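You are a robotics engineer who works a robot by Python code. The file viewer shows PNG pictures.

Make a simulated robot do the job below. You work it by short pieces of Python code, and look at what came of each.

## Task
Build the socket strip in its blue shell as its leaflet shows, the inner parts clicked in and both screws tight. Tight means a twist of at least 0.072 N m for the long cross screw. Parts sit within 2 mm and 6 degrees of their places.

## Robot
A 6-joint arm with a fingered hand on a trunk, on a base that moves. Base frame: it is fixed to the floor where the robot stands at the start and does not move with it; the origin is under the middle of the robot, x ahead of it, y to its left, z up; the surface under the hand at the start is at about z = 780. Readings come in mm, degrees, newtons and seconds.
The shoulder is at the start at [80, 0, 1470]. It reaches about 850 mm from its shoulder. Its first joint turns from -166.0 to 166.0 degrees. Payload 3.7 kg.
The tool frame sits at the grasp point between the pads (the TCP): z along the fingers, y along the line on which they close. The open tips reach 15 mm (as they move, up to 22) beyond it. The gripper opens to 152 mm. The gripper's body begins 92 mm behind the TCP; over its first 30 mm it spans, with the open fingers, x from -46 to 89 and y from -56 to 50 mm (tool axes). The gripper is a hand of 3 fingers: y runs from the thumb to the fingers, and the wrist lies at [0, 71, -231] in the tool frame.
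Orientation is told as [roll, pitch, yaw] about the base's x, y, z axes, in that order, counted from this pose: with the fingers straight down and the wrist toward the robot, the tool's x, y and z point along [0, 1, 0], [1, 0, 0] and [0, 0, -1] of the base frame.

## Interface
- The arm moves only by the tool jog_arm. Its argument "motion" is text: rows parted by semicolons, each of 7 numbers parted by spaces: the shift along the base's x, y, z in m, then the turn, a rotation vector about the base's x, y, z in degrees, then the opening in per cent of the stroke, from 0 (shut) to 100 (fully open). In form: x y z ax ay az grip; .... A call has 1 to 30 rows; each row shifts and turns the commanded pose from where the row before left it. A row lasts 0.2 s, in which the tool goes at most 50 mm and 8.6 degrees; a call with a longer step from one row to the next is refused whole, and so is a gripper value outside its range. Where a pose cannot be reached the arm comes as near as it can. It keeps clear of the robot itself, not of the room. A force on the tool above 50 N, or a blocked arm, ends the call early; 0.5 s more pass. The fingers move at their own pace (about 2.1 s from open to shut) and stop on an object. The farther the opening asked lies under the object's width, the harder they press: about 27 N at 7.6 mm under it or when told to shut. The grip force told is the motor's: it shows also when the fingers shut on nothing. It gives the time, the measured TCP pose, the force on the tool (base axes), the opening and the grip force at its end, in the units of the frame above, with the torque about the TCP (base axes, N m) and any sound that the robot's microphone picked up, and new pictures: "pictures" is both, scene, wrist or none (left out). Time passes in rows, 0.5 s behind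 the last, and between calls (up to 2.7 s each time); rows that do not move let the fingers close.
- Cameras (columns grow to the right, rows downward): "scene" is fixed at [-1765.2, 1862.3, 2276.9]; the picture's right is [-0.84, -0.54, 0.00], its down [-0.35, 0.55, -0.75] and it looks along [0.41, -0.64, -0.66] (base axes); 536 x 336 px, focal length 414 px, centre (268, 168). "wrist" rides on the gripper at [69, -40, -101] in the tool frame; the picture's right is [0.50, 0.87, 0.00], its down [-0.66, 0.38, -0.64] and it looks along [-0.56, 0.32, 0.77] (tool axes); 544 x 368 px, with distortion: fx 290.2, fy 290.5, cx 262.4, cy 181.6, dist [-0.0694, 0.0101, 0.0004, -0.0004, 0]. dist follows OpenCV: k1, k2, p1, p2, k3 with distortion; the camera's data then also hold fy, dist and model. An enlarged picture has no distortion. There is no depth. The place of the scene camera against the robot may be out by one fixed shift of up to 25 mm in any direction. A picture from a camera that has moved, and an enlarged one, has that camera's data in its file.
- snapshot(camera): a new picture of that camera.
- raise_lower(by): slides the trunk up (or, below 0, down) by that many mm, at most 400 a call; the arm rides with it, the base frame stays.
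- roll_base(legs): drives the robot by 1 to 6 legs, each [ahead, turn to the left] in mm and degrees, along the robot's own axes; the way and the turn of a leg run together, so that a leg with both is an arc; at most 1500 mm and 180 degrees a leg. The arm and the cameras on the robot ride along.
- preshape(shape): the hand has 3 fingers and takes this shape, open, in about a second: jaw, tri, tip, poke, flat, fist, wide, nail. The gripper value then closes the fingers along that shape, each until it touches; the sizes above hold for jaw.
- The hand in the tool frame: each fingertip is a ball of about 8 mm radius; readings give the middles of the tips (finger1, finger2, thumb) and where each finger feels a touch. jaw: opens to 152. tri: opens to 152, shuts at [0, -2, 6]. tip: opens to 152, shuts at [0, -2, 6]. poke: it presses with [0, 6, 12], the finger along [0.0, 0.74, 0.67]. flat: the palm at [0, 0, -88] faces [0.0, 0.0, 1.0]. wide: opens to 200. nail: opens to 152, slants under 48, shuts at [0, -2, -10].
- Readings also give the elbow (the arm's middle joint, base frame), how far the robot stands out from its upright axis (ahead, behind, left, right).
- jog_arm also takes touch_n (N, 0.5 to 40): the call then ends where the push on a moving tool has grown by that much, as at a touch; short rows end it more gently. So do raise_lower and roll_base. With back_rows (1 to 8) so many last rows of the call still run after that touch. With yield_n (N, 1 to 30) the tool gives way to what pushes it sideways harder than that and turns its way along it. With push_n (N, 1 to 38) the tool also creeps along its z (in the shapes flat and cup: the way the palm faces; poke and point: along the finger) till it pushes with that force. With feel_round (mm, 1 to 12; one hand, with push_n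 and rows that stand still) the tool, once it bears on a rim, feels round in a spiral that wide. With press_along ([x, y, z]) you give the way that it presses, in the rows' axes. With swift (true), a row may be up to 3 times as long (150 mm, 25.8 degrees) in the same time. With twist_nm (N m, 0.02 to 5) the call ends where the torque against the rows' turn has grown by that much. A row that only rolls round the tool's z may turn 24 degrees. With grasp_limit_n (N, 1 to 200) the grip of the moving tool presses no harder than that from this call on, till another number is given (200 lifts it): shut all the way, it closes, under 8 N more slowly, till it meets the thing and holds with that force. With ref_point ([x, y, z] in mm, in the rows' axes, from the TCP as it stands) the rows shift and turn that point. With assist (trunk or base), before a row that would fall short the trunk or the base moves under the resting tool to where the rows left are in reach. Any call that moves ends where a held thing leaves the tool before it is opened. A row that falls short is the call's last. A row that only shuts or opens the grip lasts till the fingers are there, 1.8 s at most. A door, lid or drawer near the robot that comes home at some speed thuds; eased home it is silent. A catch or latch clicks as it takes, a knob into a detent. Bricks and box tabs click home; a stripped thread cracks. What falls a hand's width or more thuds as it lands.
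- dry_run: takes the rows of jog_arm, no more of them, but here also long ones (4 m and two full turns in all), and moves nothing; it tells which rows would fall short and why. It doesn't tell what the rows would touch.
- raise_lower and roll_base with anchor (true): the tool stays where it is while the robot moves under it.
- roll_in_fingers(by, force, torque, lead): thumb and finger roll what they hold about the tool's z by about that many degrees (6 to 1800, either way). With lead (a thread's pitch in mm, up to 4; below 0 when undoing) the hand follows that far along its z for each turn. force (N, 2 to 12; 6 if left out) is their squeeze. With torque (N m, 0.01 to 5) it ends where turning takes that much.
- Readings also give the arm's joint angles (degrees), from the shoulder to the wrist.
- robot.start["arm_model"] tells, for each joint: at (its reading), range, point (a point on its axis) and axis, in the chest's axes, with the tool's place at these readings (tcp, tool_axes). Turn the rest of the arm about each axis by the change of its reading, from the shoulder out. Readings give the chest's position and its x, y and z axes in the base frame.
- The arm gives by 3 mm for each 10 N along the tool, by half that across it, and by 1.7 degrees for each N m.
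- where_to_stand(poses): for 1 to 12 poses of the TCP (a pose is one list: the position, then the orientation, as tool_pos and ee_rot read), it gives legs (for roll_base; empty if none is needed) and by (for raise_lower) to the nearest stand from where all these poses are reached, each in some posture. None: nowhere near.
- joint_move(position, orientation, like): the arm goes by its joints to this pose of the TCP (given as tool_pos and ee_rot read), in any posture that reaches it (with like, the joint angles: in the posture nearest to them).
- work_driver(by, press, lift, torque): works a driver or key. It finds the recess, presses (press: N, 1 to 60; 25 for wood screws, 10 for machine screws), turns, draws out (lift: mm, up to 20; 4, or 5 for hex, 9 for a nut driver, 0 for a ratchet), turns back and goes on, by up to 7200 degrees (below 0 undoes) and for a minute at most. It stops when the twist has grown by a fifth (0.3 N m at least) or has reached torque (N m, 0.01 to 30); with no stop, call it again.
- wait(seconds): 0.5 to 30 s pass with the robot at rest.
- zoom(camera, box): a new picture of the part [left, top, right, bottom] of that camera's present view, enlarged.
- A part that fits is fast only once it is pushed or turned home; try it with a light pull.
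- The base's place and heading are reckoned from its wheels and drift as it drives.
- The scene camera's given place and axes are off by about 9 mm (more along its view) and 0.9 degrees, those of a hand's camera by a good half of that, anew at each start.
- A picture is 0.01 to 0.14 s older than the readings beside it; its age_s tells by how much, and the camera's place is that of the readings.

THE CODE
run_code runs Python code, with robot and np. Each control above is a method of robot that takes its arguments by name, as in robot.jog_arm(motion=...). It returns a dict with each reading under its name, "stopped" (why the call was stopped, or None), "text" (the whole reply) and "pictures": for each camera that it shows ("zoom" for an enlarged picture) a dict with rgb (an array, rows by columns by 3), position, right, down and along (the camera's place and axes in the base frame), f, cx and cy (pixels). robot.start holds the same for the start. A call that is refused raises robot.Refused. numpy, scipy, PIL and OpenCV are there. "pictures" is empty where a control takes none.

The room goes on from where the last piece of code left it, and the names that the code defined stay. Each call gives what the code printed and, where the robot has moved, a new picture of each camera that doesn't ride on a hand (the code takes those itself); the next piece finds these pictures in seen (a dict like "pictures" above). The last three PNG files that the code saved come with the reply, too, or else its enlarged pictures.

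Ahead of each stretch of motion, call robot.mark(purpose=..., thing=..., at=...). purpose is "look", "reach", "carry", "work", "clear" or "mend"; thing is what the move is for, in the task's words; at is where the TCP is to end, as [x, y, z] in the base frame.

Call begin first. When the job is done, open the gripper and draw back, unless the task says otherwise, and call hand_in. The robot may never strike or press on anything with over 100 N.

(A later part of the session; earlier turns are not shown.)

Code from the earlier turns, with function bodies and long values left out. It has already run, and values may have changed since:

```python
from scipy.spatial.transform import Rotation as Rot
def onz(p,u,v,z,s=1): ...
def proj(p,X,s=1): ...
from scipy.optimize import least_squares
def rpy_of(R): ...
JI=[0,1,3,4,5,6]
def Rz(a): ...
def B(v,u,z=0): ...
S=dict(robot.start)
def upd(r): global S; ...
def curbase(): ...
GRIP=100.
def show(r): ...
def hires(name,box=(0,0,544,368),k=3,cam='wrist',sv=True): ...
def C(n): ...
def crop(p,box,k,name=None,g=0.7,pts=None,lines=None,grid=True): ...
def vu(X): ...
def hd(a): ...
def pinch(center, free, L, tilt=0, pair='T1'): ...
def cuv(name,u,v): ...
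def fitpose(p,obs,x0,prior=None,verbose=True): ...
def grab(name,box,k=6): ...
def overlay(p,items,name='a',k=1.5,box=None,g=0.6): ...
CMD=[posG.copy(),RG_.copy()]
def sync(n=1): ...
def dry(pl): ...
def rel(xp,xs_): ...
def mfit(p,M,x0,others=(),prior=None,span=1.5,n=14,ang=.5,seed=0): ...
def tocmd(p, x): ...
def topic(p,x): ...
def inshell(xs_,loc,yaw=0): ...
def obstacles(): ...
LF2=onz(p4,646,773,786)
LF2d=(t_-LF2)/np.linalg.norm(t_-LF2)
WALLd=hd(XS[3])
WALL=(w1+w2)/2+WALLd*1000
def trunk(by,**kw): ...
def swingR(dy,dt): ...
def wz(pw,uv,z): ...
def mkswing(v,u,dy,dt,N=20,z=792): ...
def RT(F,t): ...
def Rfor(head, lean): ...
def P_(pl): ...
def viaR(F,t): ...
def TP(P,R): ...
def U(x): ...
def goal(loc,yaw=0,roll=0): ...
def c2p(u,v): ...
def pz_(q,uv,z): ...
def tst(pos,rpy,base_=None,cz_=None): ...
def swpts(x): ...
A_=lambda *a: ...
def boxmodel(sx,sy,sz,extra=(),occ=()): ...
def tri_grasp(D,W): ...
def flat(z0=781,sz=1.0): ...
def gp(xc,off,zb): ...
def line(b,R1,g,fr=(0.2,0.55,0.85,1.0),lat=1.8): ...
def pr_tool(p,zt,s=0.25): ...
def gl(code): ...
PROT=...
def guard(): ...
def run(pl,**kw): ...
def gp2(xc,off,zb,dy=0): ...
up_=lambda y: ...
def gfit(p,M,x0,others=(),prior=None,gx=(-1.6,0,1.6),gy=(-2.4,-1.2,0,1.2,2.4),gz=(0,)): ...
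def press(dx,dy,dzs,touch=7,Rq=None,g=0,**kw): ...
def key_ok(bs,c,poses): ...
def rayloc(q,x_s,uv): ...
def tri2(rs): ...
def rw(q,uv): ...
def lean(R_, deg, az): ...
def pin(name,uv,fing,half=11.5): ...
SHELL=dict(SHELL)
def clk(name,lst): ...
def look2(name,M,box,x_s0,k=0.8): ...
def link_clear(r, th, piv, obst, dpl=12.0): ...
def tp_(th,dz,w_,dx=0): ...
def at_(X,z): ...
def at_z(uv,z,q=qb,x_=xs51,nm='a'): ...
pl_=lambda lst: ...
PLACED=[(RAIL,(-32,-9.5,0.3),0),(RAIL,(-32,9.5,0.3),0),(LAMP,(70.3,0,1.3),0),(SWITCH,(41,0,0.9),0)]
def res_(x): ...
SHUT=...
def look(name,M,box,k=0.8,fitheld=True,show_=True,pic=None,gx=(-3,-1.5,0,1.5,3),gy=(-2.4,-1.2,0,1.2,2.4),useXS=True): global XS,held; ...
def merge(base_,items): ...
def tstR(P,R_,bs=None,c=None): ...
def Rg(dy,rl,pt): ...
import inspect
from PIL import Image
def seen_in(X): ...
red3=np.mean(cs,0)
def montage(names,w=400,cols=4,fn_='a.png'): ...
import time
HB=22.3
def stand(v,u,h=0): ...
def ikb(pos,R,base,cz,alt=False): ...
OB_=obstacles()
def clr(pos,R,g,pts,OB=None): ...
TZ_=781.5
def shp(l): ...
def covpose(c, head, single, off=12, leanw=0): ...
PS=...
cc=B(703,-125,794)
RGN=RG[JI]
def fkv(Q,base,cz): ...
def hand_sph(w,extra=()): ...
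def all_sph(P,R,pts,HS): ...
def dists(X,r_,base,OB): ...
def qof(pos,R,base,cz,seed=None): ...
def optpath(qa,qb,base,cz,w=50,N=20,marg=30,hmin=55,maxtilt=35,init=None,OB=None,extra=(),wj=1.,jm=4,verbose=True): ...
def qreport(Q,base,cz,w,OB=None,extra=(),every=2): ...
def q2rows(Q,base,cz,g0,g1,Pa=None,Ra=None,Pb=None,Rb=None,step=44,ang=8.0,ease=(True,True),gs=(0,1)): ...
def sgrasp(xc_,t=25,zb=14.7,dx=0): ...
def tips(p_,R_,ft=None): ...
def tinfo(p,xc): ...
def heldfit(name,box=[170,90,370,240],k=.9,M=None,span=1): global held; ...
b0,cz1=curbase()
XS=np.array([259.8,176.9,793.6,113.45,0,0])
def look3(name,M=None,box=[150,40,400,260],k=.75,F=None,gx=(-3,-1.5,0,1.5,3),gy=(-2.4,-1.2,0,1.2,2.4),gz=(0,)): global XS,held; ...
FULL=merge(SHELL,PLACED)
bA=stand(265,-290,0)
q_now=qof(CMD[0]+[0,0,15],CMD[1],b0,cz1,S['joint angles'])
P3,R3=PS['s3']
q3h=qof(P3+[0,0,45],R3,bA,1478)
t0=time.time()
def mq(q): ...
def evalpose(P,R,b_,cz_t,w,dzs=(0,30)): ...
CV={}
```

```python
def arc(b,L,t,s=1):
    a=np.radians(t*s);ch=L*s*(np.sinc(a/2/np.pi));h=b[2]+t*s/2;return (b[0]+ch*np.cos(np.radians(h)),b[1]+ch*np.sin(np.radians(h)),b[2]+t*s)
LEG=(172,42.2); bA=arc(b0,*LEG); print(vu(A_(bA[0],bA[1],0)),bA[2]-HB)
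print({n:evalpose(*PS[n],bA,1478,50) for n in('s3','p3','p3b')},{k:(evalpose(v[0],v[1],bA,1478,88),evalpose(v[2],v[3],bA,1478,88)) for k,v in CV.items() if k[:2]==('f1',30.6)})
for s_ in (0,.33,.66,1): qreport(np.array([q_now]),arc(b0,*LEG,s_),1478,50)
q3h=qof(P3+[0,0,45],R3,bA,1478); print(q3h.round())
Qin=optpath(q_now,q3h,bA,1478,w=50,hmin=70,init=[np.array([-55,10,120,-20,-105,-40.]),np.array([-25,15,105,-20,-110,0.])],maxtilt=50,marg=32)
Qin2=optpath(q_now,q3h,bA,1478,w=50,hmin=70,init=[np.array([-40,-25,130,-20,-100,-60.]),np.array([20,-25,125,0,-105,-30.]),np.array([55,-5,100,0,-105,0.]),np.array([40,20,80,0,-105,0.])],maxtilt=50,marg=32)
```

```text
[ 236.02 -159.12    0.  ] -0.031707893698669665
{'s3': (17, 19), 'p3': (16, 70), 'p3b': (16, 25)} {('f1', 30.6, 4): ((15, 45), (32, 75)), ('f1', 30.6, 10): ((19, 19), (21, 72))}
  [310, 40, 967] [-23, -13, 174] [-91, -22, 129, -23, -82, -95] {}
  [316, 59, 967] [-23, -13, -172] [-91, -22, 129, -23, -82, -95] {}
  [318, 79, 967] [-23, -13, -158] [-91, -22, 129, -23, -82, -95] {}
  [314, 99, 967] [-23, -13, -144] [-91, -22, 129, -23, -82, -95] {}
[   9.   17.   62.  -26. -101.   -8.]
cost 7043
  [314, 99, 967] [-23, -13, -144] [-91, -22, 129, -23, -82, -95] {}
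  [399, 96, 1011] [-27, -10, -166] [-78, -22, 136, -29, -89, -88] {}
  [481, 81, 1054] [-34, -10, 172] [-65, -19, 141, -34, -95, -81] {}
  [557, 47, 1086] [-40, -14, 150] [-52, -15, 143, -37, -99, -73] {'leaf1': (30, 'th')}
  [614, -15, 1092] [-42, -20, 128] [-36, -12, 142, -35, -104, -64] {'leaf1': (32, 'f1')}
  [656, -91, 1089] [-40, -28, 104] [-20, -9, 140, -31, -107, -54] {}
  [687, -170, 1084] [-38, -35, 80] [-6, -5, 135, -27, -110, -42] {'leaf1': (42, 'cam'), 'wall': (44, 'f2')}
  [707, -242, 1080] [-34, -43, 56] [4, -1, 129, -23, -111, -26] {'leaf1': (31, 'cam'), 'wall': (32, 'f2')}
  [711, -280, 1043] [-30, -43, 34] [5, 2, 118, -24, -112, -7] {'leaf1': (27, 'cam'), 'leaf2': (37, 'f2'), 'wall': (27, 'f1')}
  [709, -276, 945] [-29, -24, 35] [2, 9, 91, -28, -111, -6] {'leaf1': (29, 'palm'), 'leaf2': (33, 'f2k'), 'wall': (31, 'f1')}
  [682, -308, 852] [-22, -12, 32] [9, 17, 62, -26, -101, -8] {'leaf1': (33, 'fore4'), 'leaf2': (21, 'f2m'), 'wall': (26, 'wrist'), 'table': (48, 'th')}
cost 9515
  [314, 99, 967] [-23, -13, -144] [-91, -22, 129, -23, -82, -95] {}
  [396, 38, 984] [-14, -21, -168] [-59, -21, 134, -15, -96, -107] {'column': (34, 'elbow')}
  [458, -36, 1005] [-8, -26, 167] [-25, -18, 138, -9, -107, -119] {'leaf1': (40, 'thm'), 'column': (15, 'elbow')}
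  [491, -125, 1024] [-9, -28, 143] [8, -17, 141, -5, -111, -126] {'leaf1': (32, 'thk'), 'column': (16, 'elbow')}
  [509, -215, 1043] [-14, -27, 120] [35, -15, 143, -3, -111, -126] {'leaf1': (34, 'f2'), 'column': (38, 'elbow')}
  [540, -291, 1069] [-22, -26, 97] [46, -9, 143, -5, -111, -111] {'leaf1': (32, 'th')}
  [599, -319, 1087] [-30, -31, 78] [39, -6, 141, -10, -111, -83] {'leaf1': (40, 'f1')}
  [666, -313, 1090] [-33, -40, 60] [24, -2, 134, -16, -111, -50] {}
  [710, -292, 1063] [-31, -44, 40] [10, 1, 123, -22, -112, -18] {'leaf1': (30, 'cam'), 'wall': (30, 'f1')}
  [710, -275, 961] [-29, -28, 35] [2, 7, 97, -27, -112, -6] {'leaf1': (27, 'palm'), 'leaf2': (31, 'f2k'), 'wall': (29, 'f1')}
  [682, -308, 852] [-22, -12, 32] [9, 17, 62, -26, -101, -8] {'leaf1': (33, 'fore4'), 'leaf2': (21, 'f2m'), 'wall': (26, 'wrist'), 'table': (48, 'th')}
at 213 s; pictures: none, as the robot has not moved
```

```python
c0=CMD[0].copy(); Rq=CMD[1].copy()
pl=P_([(c0+A_(0,0,2.5),Rq,0),(c0+A_(0,0,2.5),Rq,42/1.52),(c0+A_(0,0,7),Rq,50/1.52),(c0+A_(0,0,17.5),Rq,50/1.52)])
robot.mark(purpose='clear',thing='shutter 2',at=(c0+A_(0,0,135)).round().tolist())
r=run(pl)
p=grab('h85s',[170,0,380,200]); x_s=topic(p,np.array(XS)); xh=U(mfit(p,SHUT,inshell(x_s,(-32,0,17)),n=6)); F0=merge(SHELL,PLACED[:5])
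x_s=gfit(p,F0,x_s,others=[(SHUT,xh)],prior=lambda y: np.array([y[4]/0.15,y[5]/0.3]),gx=(-1.5,0,1.5),gy=(-1,0,1),gz=(-1.5,0,1.5)); rel(xh,x_s); overlay(p,[(SHUT,xh),(F0,x_s)],'a',.8); print(tocmd(p,x_s))
```

```text
{'stopped': None, 'time_s': 215.1, 'tool_pos': [273.1, 155.5, 850.5], 'ee_rot': [-22.5, -12.5, 173.3], 'force': [-0.3, -1.1, 0.7], 'ft_torque': [-0.01, 0.0, -0.02], 'grip_width': 49.2, 'grip_force': 0.1, 'joint angles': [-90.7, -21.8, 0.0, 128.9, -23.7, -82.5, -94.3]}
   fingertips: [[28.2, 15.2, 6.0], [-29.1, 16.3, 5.5], [0.1, -32.7, 5.6]]
   joints allow a turn about the tool's z of: [40.0, -50.0]
  reading-cmd vuz [ 1.58  0.22 -0.99]
h85s (1244, 1327, 3) 12 tiles axes spread 0.0
scores [5.44, 5.4, 5.4, 5.4, 5.4, 2.36]
fit [273.52, 147.94, 812.23, 112.93, 0.24, 0.53] n 365 / 365 rms 0.51 sd [0.05, 0.11, 0.09, 0.16, 0.19, 0.14]
scores [3.79, 3.74, 3.53, 3.45, 3.43, 2.96, 2.9, 2.86]
fit [260.71, 177.57, 794.86, 113.28, 0.24, 0.34] n 1891 / 2016 rms 0.82 sd [0.02, 0.04, 0.03, 0.01, 0.05, 0.02]
part in shell: xyz [-32.39, 0.01, 17.18] rot xyz [-0.0, 0.19, -0.35]
[260.5  177.7  794.81 113.77   0.42   0.16]
at 215 s; pictures: scene, a.png
```

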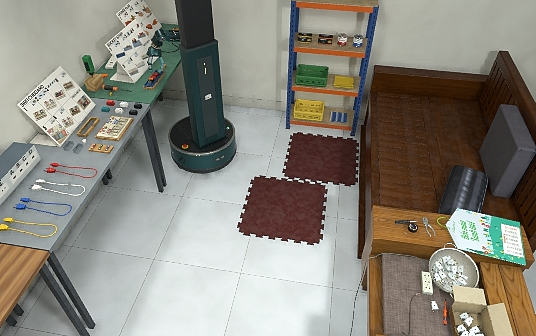

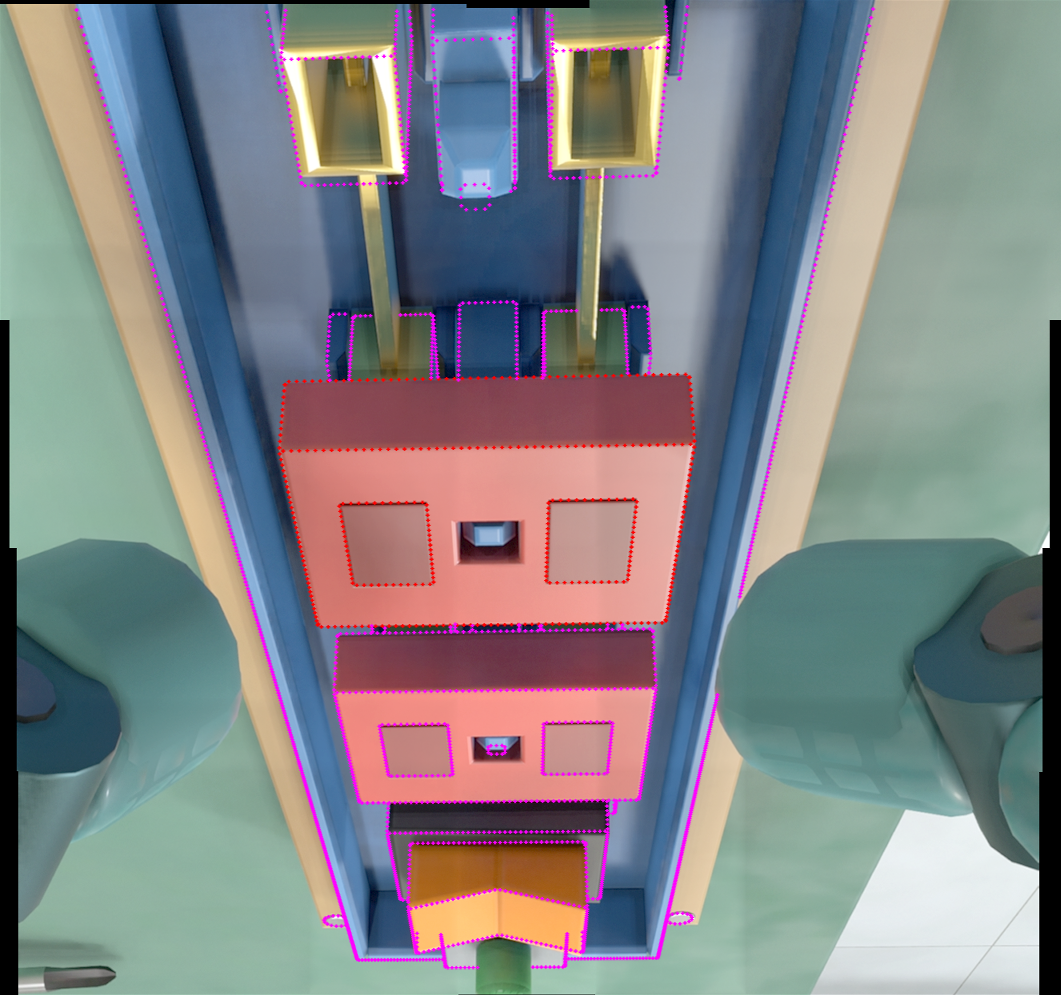

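```python
XS=np.array([260.1,177.2,794.2,113.45,0,0])
robot.mark(purpose='reach',thing='shutter 3',at=P3.round().tolist())
r=trunk(118)
bb,_=curbase(); Pb=CMD[0].copy(); Rb_=CMD[1].copy()
r=upd(robot.roll_base(legs=[list(LEG)])); show(r); print(S['robot x, y, heading'],curbase(),bA)
sync(); print(CMD[0],rpy_of(CMD[1]))
p=grab('h86s',[0,0,544,368],k=3); im=Image.fromarray(p['rgb']); im.thumbnail((1300,1000)); im.save('a.png')
```

```text
{'stopped': None, 'time_s': 217.1, 'tool_pos': [272.2, 155.0, 968.5], 'ee_rot': [-22.5, -12.5, 173.3], 'force': [-0.2, -0.3, 0.1], 'ft_torque': [0.01, 0.03, 0.01], 'grip_width': 49.2, 'grip_force': 0.1, 'joint angles': [-90.7, -21.6, 0.0, 129.3, -23.6, -83.1, -94.6]}
   fingertips: [[28.2, 15.2, 6.0], [-29.1, 16.3, 5.5], [0.1, -32.7, 5.6]]
  chest dz 114.4 reading-cmd [ 0.55  0.1  -0.99]
{'stopped': None, 'time_s': 219.5, 'tool_pos': [259.3, 211.9, 968.5], 'ee_rot': [-22.6, -12.5, -146.2], 'force': [0.5, 0.4, 0.9], 'ft_torque': [0.05, -0.04, -0.01], 'grip_width': 49.2, 'grip_force': 0.0, 'joint angles': [-90.4, -21.6, 0.0, 129.3, -23.5, -83.0, -94.7]}
   fingertips: [[28.2, 15.2, 6.0], [-29.1, 16.3, 5.5], [0.1, -32.7, 5.6]]
[275.9, -53.7, 20.7] ((np.float64(277.43386), np.float64(-59.18506), np.float64(20.602313672120683)), np.float64(1475.5)) (np.float64(278.7478482178626), np.float64(-57.65814127593348), np.float64(22.26829210630133))
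[258.88 211.81 969.25] [ -22.63  -12.44 -146.18]
h86s (1209, 1778, 3) 16 tiles axes spread 0.0
at 220 s; pictures: scene, a.png
```

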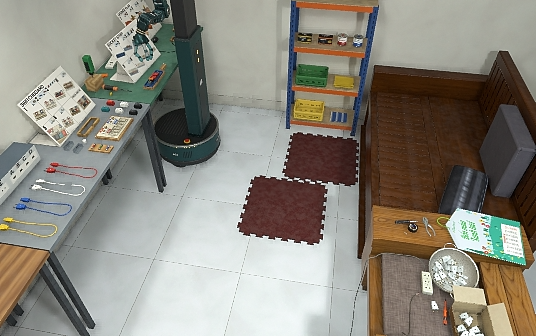

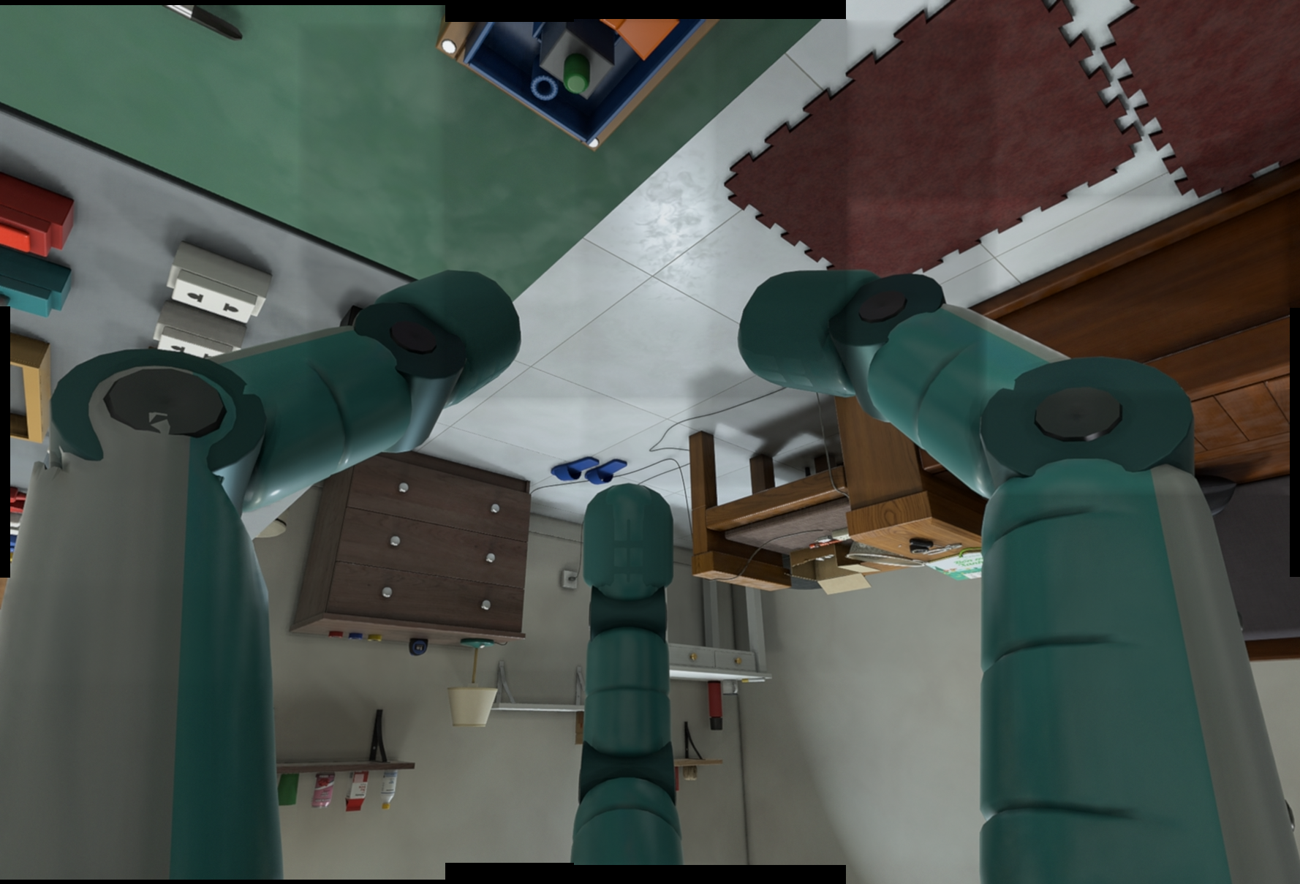

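```python
k_=1300/1778; crop(p,(0,0,1778,1209),k_,'a')
for c in [(822,18),(700,130),(515,299)]: print('bench edge',vu(onz(p,*cuv('a',*c),781.5)))
for c in [(0,103),(410,280)]: print('bench left edge',vu(onz(p,*cuv('a',*c),781.5)))
p2=grab('h87s',[170,0,340,80]); 
x_s=gfit(p2,FULL,np.array(XS),prior=lambda y: np.array([y[4]/0.15,y[5]/0.3]),gx=(-6,-3,0,3,6),gy=(-6,-3,0,3,6)); overlay(p2,[(FULL,x_s)],'a',1.2); print(x_s, x_s-XS)
```

```text
bench edge [239.07  82.84 781.5 ]
bench edge [239.31 146.72 781.5 ]
bench edge [240.35 307.13 781.5 ]
bench left edge [481.88 328.36 781.5 ]
bench left edge [298.34 331.04 781.5 ]
h87s (509, 1073, 3) 4 tiles axes spread 0.0
scores [3.08, 2.8, 2.69, 2.67, 2.04, 1.94, 1.88, 1.8]
fit [260.94, 180.01, 787.83, 111.97, -0.01, 0.22] n 416 / 517 rms 0.7 sd [0.31, 0.14, 0.44, 0.1, 0.1, 0.12]
[260.94 180.01 787.83 111.97  -0.01   0.22] [ 0.84  2.81 -6.37 -1.48 -0.01  0.22]
at 220 s; pictures: a.png
```

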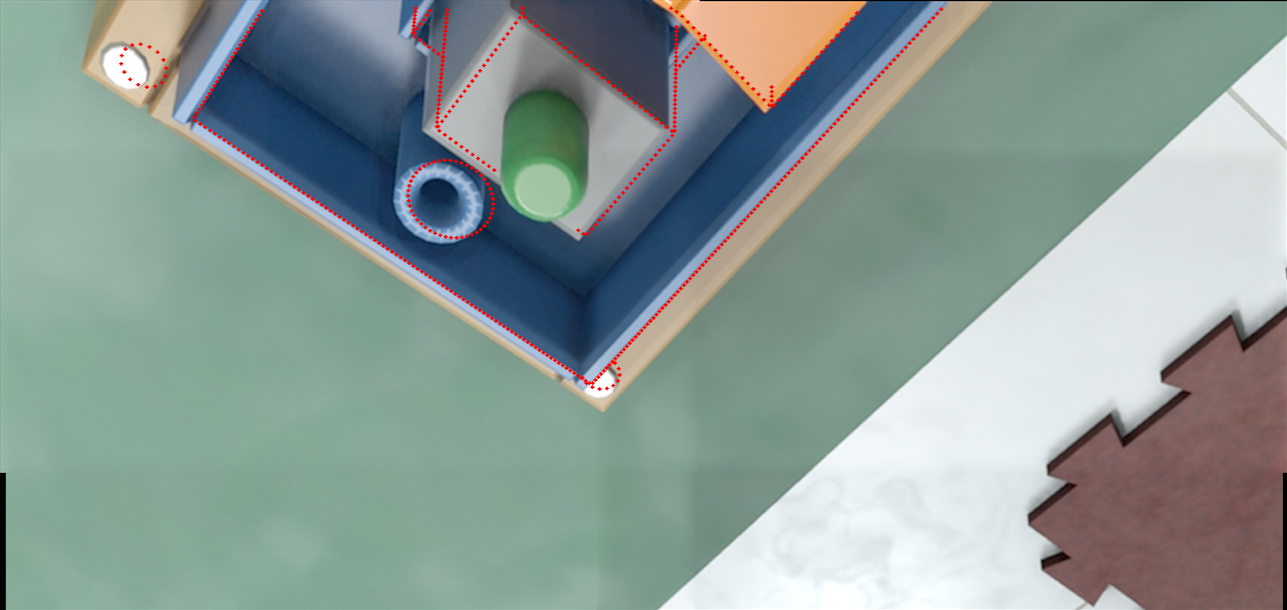

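```python
x_s=gfit(p2,FULL,np.array(XS),prior=lambda y: np.array([y[4]/0.1,y[5]/0.1,(y[2]-794.2)/.3]),gx=(-4,-2,0,2,4),gy=(-4.5,-3,-1.5,0,1.5,3)); overlay(p2,[(FULL,x_s)],'a',1.2); print(x_s, x_s-XS)
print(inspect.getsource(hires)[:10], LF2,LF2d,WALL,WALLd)
```

```text
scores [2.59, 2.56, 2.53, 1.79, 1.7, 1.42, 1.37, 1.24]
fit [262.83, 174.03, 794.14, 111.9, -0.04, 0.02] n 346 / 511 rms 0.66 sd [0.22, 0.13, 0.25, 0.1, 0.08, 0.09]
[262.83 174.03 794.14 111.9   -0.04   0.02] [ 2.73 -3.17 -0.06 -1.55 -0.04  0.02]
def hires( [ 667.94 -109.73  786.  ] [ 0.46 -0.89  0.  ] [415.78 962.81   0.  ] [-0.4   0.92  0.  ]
at 220 s; pictures: a.png
```

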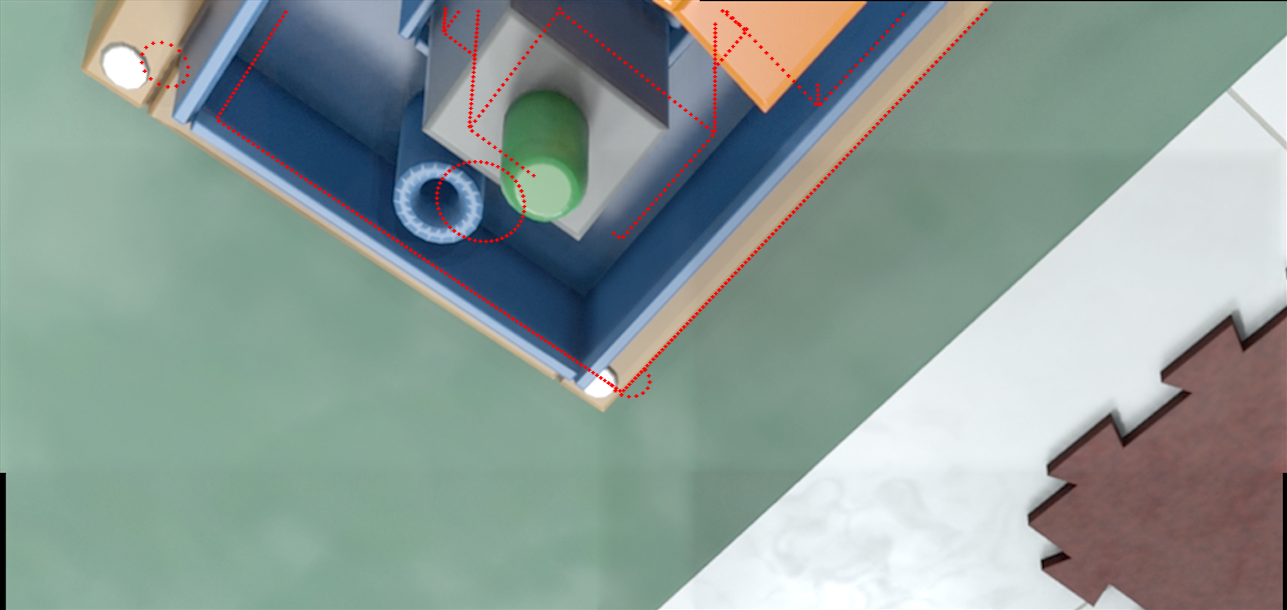

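```python
obs=clk('a',[((92,0,12.8),(437,202)),((102,-28,13.2),(174,118)),((102,28,13.2),(587,389))])
x0=fitpose(p2,obs,np.array(XS),prior=lambda y: np.array([y[4]/0.05,y[5]/0.05,(y[2]-794.2)/.3]))
x_s=gfit(p2,FULL,x0,prior=lambda y: np.array([y[4]/0.1,y[5]/0.1,(y[2]-794.2)/.6]),gx=(-.7,0,.7),gy=(-.7,0,.7)); overlay(p2,[(FULL,x_s)],'a',1.2); print(x_s, x_s-XS)
```

```text
pose [265.86, 178.24, 794.16, 112.34, 0.0, 0.0] rms 0.98 max 2.2
scores [3.4, 3.29, 2.86, 2.4, 2.34, 2.32, 2.24, 1.99]
fit [264.83, 178.48, 794.35, 111.74, -0.03, -0.06] n 507 / 516 rms 0.74 sd [0.22, 0.1, 0.28, 0.09, 0.08, 0.07]
[264.83 178.48 794.35 111.74  -0.03  -0.06] [ 4.73  1.28  0.15 -1.71 -0.03 -0.06]
at 220 s; pictures: a.png
```

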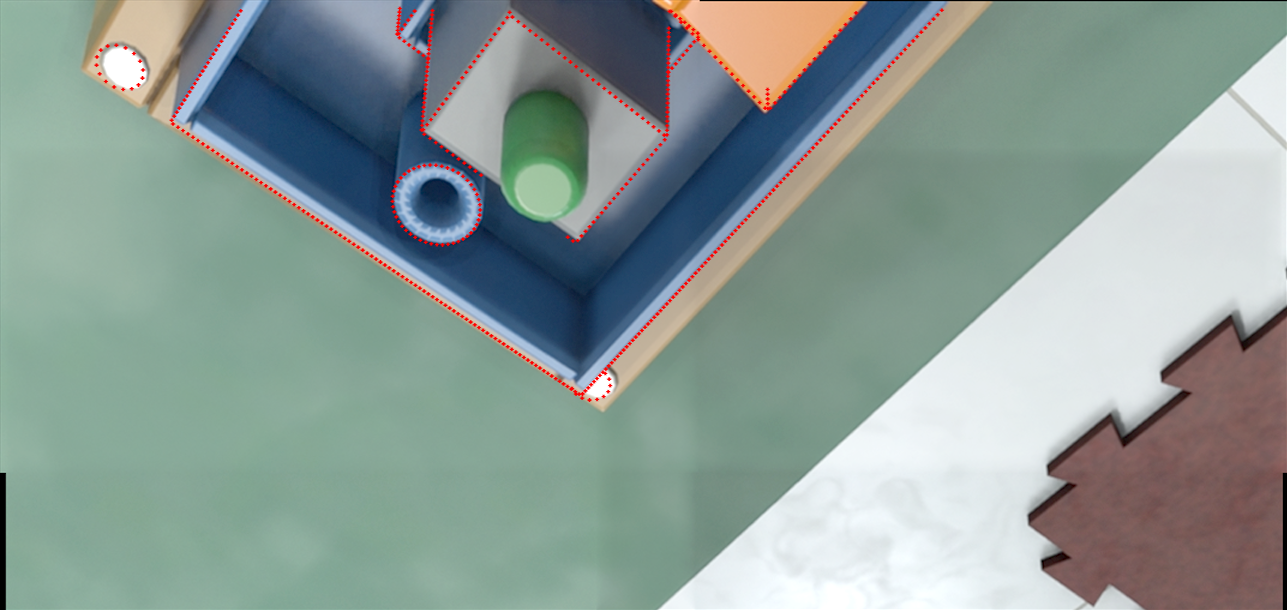

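```python
XSo=XS.copy(); XS=np.array([264.7,178.5,794.3,111.87,0,0]); dth=XS[3]-XSo[3]
def remap(X): X=np.array(X,float); return Rz(dth)@(X-np.r_[XSo[:2],0])+np.r_[XS[:2],0]
LF2=remap(LF2); LF2d=Rz(dth)@LF2d; WALL=remap(WALL); WALLd=Rz(dth)@WALLd; red3=remap(red3); cc=remap(cc); XS0_=XS.copy()
DRV=remap(B(670,206,849)); SCR=[remap(B(309.5,-87,818)),remap(B(310,-123,818))]
OB_=obstacles()
for k,(a,e1,e2,l1,l2) in OB_.items(): print(k,[vu(a+e1*i*l1+e2*j*l2).round().tolist() for i,j in((0,0),(1,0),(1,1),(0,1))])
print(vu(red3),vu(cc),vu(DRV))
bA,czA=curbase(); print(bA,czA,S['trunk travel left (down, up)'])
F3=-30.7+dth; P3,R3=pinch(np.r_[red3[:2],TZ_+14.7],F3,27,25,'T1')
q_now=qof(CMD[0],CMD[1],bA,czA,S['joint angles']); q3h=qof(P3+[0,0,45],R3,bA,czA); print(q3h.round(),evalpose(P3,R3,bA,czA,50))
Qin=optpath(q_now,q3h,bA,czA,w=50,hmin=70,init=list(Qin[1:-1]),maxtilt=50,marg=34)
pl=q2rows(Qin,bA,czA,GRIP,GRIP); print(len(pl)); dry(pl)
```

```text
leaf1 [[434.0, 118.0, 786.0], [401.0, -301.0, 786.0], [563.0, -313.0, 1035.0], [596.0, 105.0, 1035.0]]
leaf2 [[569.0, -363.0, 786.0], [595.0, -782.0, 786.0], [757.0, -772.0, 1035.0], [732.0, -353.0, 1035.0]]
wall [[773.0, 720.0, 700.0], [753.0, -1280.0, 700.0], [753.0, -1280.0, 1700.0], [773.0, 720.0, 1700.0]]
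[ 671.19 -312.03  789.5 ] [ 702.35 -136.36  794.  ] [678.49 195.42 849.  ]
(np.float64(277.43386), np.float64(-59.18506), np.float64(20.602313672120683)) 1475.5 [-836.0, 4.0]
[   9.   16.   63.  -25. -102.   -8.] (16, 17)
cost 7953
  [320, 98, 969] [-23, -12, -146] [-91, -21, 129, -24, -84, -94] {}
  [404, 95, 1013] [-27, -10, -168] [-78, -20, 137, -30, -91, -88] {}
  [486, 79, 1057] [-34, -10, 170] [-66, -17, 142, -35, -96, -82] {}
  [561, 44, 1088] [-40, -14, 149] [-52, -13, 143, -37, -101, -74] {'leaf1': (33, 'th')}
  [617, -20, 1094] [-41, -20, 127] [-37, -11, 142, -35, -105, -66] {'leaf1': (34, 'f1')}
  [656, -99, 1091] [-40, -27, 104] [-20, -8, 140, -31, -108, -56] {}
  [684, -181, 1086] [-38, -35, 81] [-6, -5, 136, -27, -110, -45] {'leaf1': (43, 'cam')}
  [701, -254, 1083] [-35, -43, 56] [4, -2, 131, -23, -111, -28] {'leaf1': (33, 'cam'), 'wall': (34, 'f2')}
  [704, -292, 1048] [-31, -44, 33] [4, 1, 120, -24, -112, -7] {'leaf1': (28, 'cam'), 'leaf2': (41, 'f2'), 'wall': (28, 'f1')}
  [703, -288, 944] [-30, -24, 34] [1, 9, 91, -29, -111, -5] {'leaf1': (30, 'palm'), 'leaf2': (33, 'f2k'), 'wall': (32, 'f1')}
  [676, -319, 852] [-22, -12, 30] [9, 16, 63, -25, -102, -8] {'leaf1': (33, 'fore4'), 'leaf2': (21, 'f2m'), 'wall': (26, 'wrist'), 'table': (48, 'th')}
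31
every row is in reach
at 220 s; pictures: scene
```

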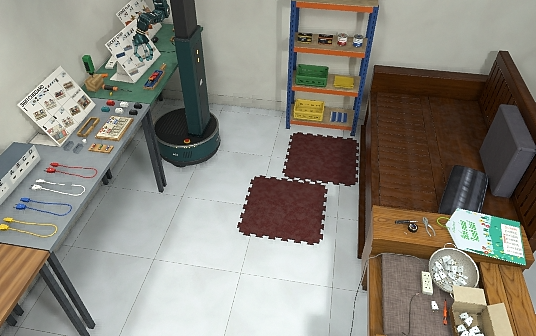

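```python
def camof(P,R):
    c=P+R@A_(69,-40,-101); return dict(position=c,right=R@A_(.5,.866,0),down=R@A_(-.66,.38,-.64),along=R@A_(-.56,.32,.77),f=290.2,cx=262.4,cy=181.6)
def vis(P,R,pts):
    c=camof(P,R);o={}
    for n,X in pts.items():
        if (X-c['position'])@c['along']>10:
            uv=proj(c,X)[0]
            if 0<uv[0]<544 and 0<uv[1]<368:o[n]=uv.round().astype(int).tolist()
    return o
a,e1,e2,l1,l2=OB_['leaf1']; a2,f1_,f2_,_,_=OB_['leaf2']
KP={'L1TR':a+e1*l1+e2*l2,'L1TM':a+e1*l1*.6+e2*l2,'L1TL':a+e2*l2,'L2TL':a2+f2_*l2,'L2ML':a2+f2_*l2*.6,'red3':red3,'cov':cc,'covR':cc-hd(119)*100,'drvtop':DRV+[0,0,150],'drvhole':DRV}
for k,(P,R,g) in enumerate(pl): print(k,vu(P).round(),vis(P,R,KP))
```

```text
0 [320.  98. 969.] {}
1 [334.  98. 976.] {}
2 [362.  97. 991.] {}
3 [ 390.   96. 1006.] {}
4 [ 418.   93. 1021.] {}
5 [ 445.   89. 1035.] {'drvhole': [35, 2]}
6 [ 472.   83. 1050.] {'L1TL': [52, 140], 'drvtop': [55, 140], 'drvhole': [100, 14]}
7 [ 498.   75. 1063.] {'L1TL': [128, 134], 'drvtop': [121, 137], 'drvhole': [153, 17]}
8 [ 524.   65. 1075.] {'L1TL': [190, 127], 'drvtop': [176, 132], 'drvhole': [199, 16]}
9 [ 549.   52. 1085.] {'L1TL': [244, 121], 'drvtop': [225, 127], 'drvhole': [242, 11]}
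10 [ 572.   35. 1091.] {'L1TL': [296, 116], 'drvtop': [271, 123], 'drvhole': [282, 6]}
11 [ 591.   15. 1093.] {'L1TL': [347, 112], 'drvtop': [315, 120], 'drvhole': [321, 0]}
12 [ 609.   -8. 1094.] {'L1TL': [401, 104], 'drvtop': [361, 113]}
13 [ 624.  -32. 1094.] {'L1TL': [463, 89], 'drvtop': [412, 101]}
14 [ 638.  -58. 1093.] {'L1TL': [541, 66], 'drvtop': [471, 83]}
15 [ 650.  -84. 1092.] {}
16 [ 661. -111. 1090.] {}
17 [ 670. -138. 1089.] {}
18 [ 679. -165. 1087.] {}
19 [ 686. -191. 1085.] {'L2TL': [36, 165]}
20 [ 693. -217. 1084.] {'L2TL': [84, 163]}
21 [ 698. -239. 1084.] {'L2TL': [121, 157]}
22 [ 702. -259. 1083.] {'L2TL': [152, 150]}
23 [ 704. -276. 1078.] {'L2TL': [181, 146]}
24 [ 704. -289. 1064.] {'L2TL': [213, 155], 'L2ML': [35, 22]}
25 [ 705. -290. 1026.] {'L2TL': [244, 204], 'L2ML': [89, 75]}
26 [ 705. -286.  987.] {'L2TL': [253, 266], 'L2ML': [118, 128]}
27 [ 704. -287.  949.] {'L2TL': [253, 337], 'L2ML': [133, 181]}
28 [ 696. -295.  908.] {'L2ML': [148, 249]}
29 [ 684. -310.  870.] {'L2ML': [171, 333], 'red3': [239, 31]}
30 [ 676. -319.  852.] {'red3': [263, 56]}
at 220 s; pictures: none, as the robot has not moved
```

```python
def subQ(Q,t0,t1,n=20):
    from scipy.interpolate import CubicSpline
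    return CubicSpline(np.linspace(0,1,len(Q)),Q,bc_type='natural')(np.linspace(t0,t1,n+1))
def tnear(Q,P,base,cz):
    ts=np.linspace(0,1,401); PP=fkv(subQ(Q,0,1,400),base,cz)[0]; return ts[np.linalg.norm(PP-P,axis=1).argmin()]
def startat(pl): 
    e=np.linalg.norm(pl[0][0]-CMD[0]); assert e<4,e
    return [(CMD[0].copy(),CMD[1].copy(),GRIP)]+list(pl[1:])
t8=tnear(Qin,pl[8][0],bA,czA); t25=tnear(Qin,pl[25][0],bA,czA)
r=run(startat(q2rows(subQ(Qin,0,t8),bA,czA,GRIP,GRIP)))
p=grab('h88s',[110,0,270,190]); 
a,e1,e2,l1,l2=OB_['leaf1']; crop(p,(0,0,p['rgb'].shape[1],p['rgb'].shape[0]),.9,'a',lines=[np.array([a,a+e2*l2,a+e2*l2+e1*100]),(np.array([DRV,DRV+[0,0,150]]),(255,0,0))])
```

```text
RESTORED LF2d
RESTORED LF2
RESTORED WALL
RESTORED WALLd
{'stopped': None, 'time_s': 221.8, 'tool_pos': [462.1, 259.8, 1073.8], 'ee_rot': [-37.2, -11.4, 160.2], 'force': [0.1, 0.0, 0.0], 'ft_torque': [-0.02, 0.04, 0.0], 'grip_width': 49.2, 'grip_force': 0.1, 'joint angles': [-58.2, -15.4, 0.0, 142.8, -35.3, -97.9, -78.7]}
   fingertips: [[28.2, 15.2, 6.0], [-29.1, 16.3, 5.5], [0.1, -32.7, 5.6]]
   joints allow a turn about the tool's z of: [20.0, -60.0]
  reading-cmd vuz [ 0.98  0.46 -1.76]
h88s (1193, 1022, 3) 8 tiles axes spread 0.0
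at 222 s; pictures: scene, a.png
```

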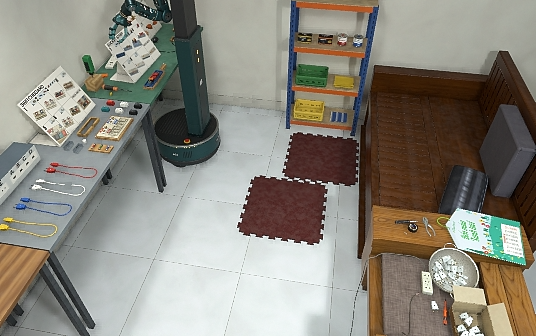

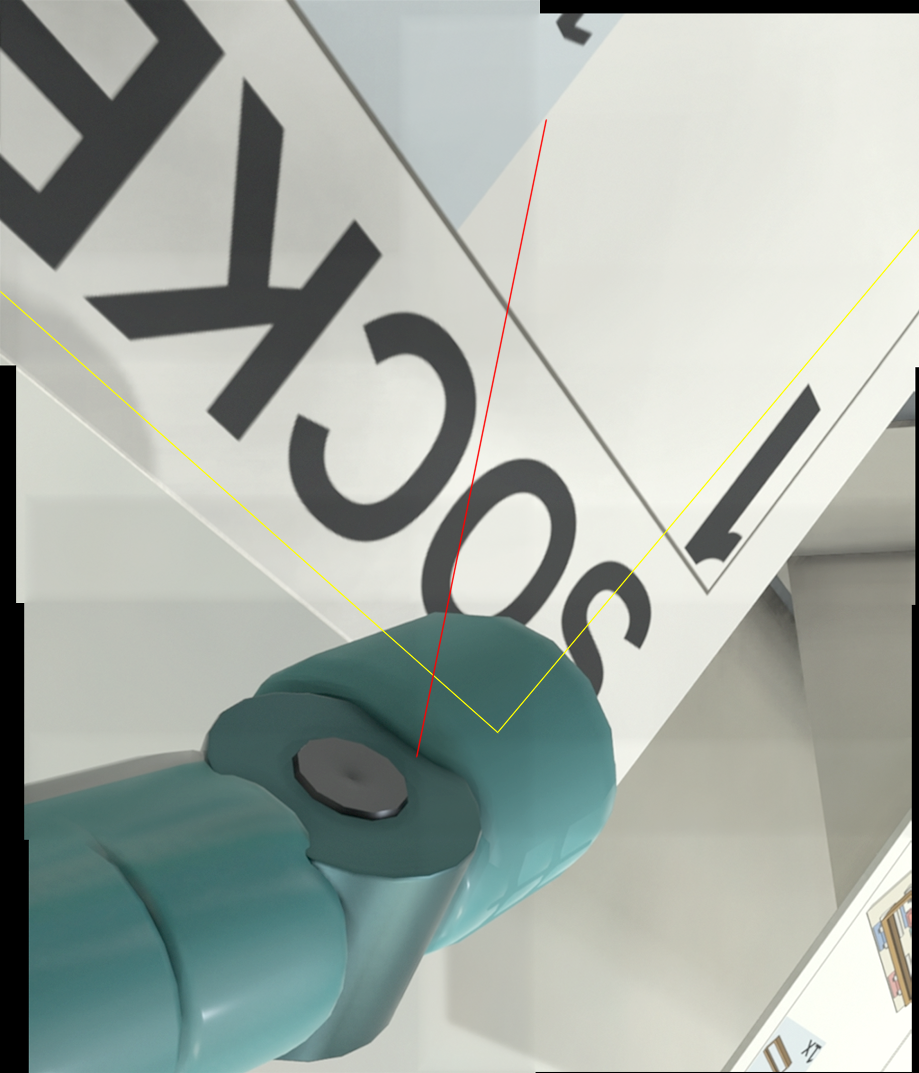

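```python
for nm_,v_ in dict(LF2=remap(LF2),LF2d=Rz(dth)@LF2d,WALL=remap(WALL),WALLd=Rz(dth)@WALLd).items(): globals()[nm_]=v_; PROT[nm_]=v_
def plane_from(p,name,c1,c2):
    o,d1=rw(p,cuv(name,*c1)); o,d2=rw(p,cuv(name,*c2)); n=np.cross(d1,d2); return o,n/np.linalg.norm(n)
o,n1=plane_from(p,'a',(18,368),(352,638)); o,n2=plane_from(p,'a',(912,398),(617,785))
TL=a+e2*l2
print('top edge plane normal',vu(n1),'offsets of model TL, TL+100',(TL-o)@n1,(TL+e1*100-o)@n1)
print('left edge plane normal',vu(n2),(TL-o)@n2,(TL-e2*100-o)@n2)
z_=robot.zoom(camera='scene',box=[85,0,175,90])['pictures']['zoom']
crop(z_,(0,0,z_['rgb'].shape[1],z_['rgb'].shape[0]),2.6,'b',g=1,lines=[np.array([aa+ee1*i*ll1+ee2*j*ll2 for i,j in((0,0),(1,0),(1,1),(0,1),(0,0))]) for aa,ee1,ee2,ll1,ll2 in (OB_['leaf1'],OB_['leaf2'])],pts=np.array([CMD[0],XS[:3],DRV]))
```

```text
top edge plane normal [ 0.54 -0.03  0.84] offsets of model TL, TL+100 -2.2803711960306985 -4.012489431309375
left edge plane normal [ 0.69 -0.59 -0.43] 15.511336000814595 11.242797427316127
at 222 s; pictures: b.png
```

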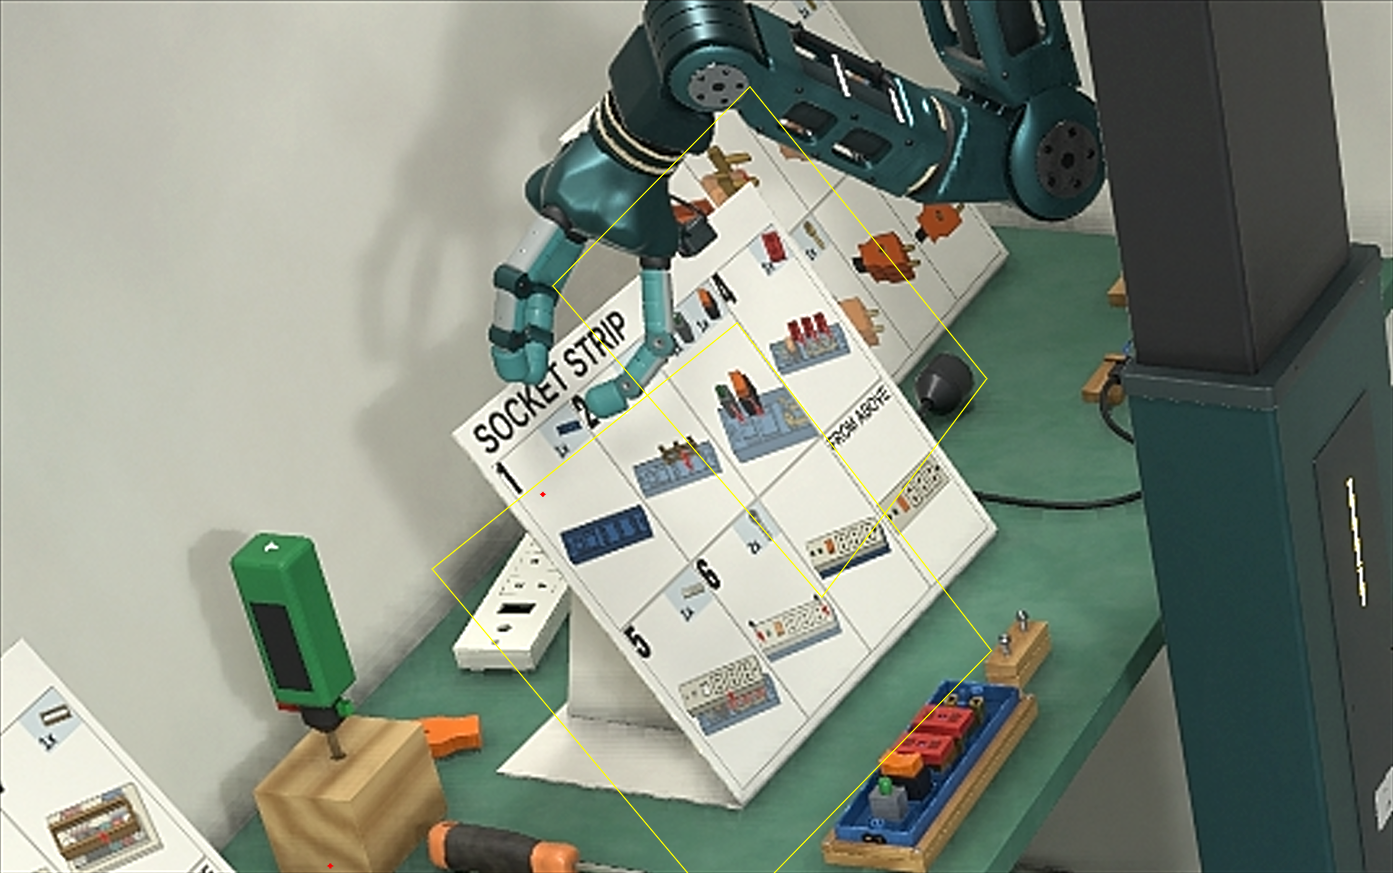

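```python
p76=C('h76s'); k76=1000/1794
def plane_px(p,u1,u2,mp=None):
    o,d1=rw(p,u1); o,d2=rw(p,u2); n=np.cross(d1,d2); n/=np.linalg.norm(n)
    if mp: o=remap(o); n=Rz(dth)@n
    return o,n
PLN={'top':(o,n1),'left':(o,n2),'bot':plane_px(p76,np.array([592,625])/k76,np.array([752,450])/k76,1),'right':plane_px(p76,np.array([592,625])/k76,np.array([865,985])/k76,1)}
scn=[(shp([102,28,13.2]),(915,822)),(shp([102,-28,13.2]),(838,815)),(shp([-102,-28,13.2]),(945,682)),(shp([-102,28,13.2]),(1021,688)),(SCR[0],(1005,638)),(SCR[1],(1022,615))]
cor=[(454,432),(751,185),(997,531),(742,808)]
def leafc(x):
    a=B(x[0],x[1],x[6]);e1=hd(x[2]);e2=hd(x[2]+90)*np.sin(np.radians(x[3]))+A_(0,0,np.cos(np.radians(x[3])));return a,e1,e2,x[4],x[5]
def scam(y):
    Rr=Rot.from_rotvec(np.radians(y[:3])).as_matrix(); return {**z_,'position':np.array(z_['position'])+y[3:6],'right':Rr@z_['right'],'down':Rr@z_['down'],'along':Rr@z_['along']}
def f_(x):
    a,e1,e2,l1,l2=leafc(x); TL,TR,BR,BL=a+e2*l2,a+e2*l2+e1*l1,a+e1*l1,a; c=scam(x[7:])
    r_=[(TL-PLN['top'][0])@PLN['top'][1],(TL+e1*100-PLN['top'][0])@PLN['top'][1],(TL-PLN['left'][0])@PLN['left'][1],(TL-e2*100-PLN['left'][0])@PLN['left'][1],
        (BR-PLN['bot'][0])@PLN['bot'][1],(BR-e1*150-PLN['bot'][0])@PLN['bot'][1],(BR-PLN['right'][0])@PLN['right'][1],(BR+e2*150-PLN['right'][0])@PLN['right'][1]]
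    r_=np.array(r_)/1.5
    r2=(proj(c,np.array([TL,TR,BR,BL]+[s[0] for s in scn]))-np.array([cuv('b',*u) for u in cor+[s[1] for s in scn]])).ravel()/1.0
    return np.r_[r_,r2,x[7:10]/1.5,x[10:13]/25,(x[6]-786)/1.5]
so=least_squares(f_,np.r_[434,118,-72.2,33,420,297,786,np.zeros(6)]); print(so.x.round(1),so.fun.round(1))
LEAF1=leafc(so.x); a,e1,e2,l1,l2=LEAF1; print([vu(a+e1*i*l1+e2*j*l2).round().tolist() for i,j in((0,0),(1,0),(1,1),(0,1))])
zc=scam(so.x[7:]); SCY=so.x[7:].copy(); OB_=obstacles()
crop(zc,(0,0,z_['rgb'].shape[1],z_['rgb'].shape[0]),2.6,'b',g=1,lines=[np.array([aa+ee1*i*ll1+ee2*j*ll2 for i,j in((0,0),(1,0),(1,1),(0,1),(0,0))]) for aa,ee1,ee2,ll1,ll2 in (LEAF1,OB_['leaf2'])]+[(np.array([WALL-WALLd*300+[0,0,781.5],WALL-WALLd*1500+[0,0,781.5]]),(255,0,0))],pts=np.vstack([tips(CMD[0],CMD[1]),[XS[:3],DRV]]))
```

```text
[433.8 123.3 -71.9  30.4 429.5 302.3 784.9   0.5   0.8  -0.8  24.4  71.9 -20.9] [ 0.9 -0.  -0.2 -0.2  2.1 -1.7 -0.3  0.3 -0.4  0.6  0.4  0.6  0.7  0.6  0.  -1.3 -0.8  2.  -0.6  1.7  0.2 -1.6 -0.9 -1.2  0.5 -0.8  0.8 -0.7  0.3  0.5 -0.5
  1.   2.9 -0.8 -0.7]
[[434.0, 123.0, 785.0], [403.0, -305.0, 785.0], [555.0, -316.0, 1046.0], [586.0, 112.0, 1046.0]]
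at 222 s; pictures: b.png
```

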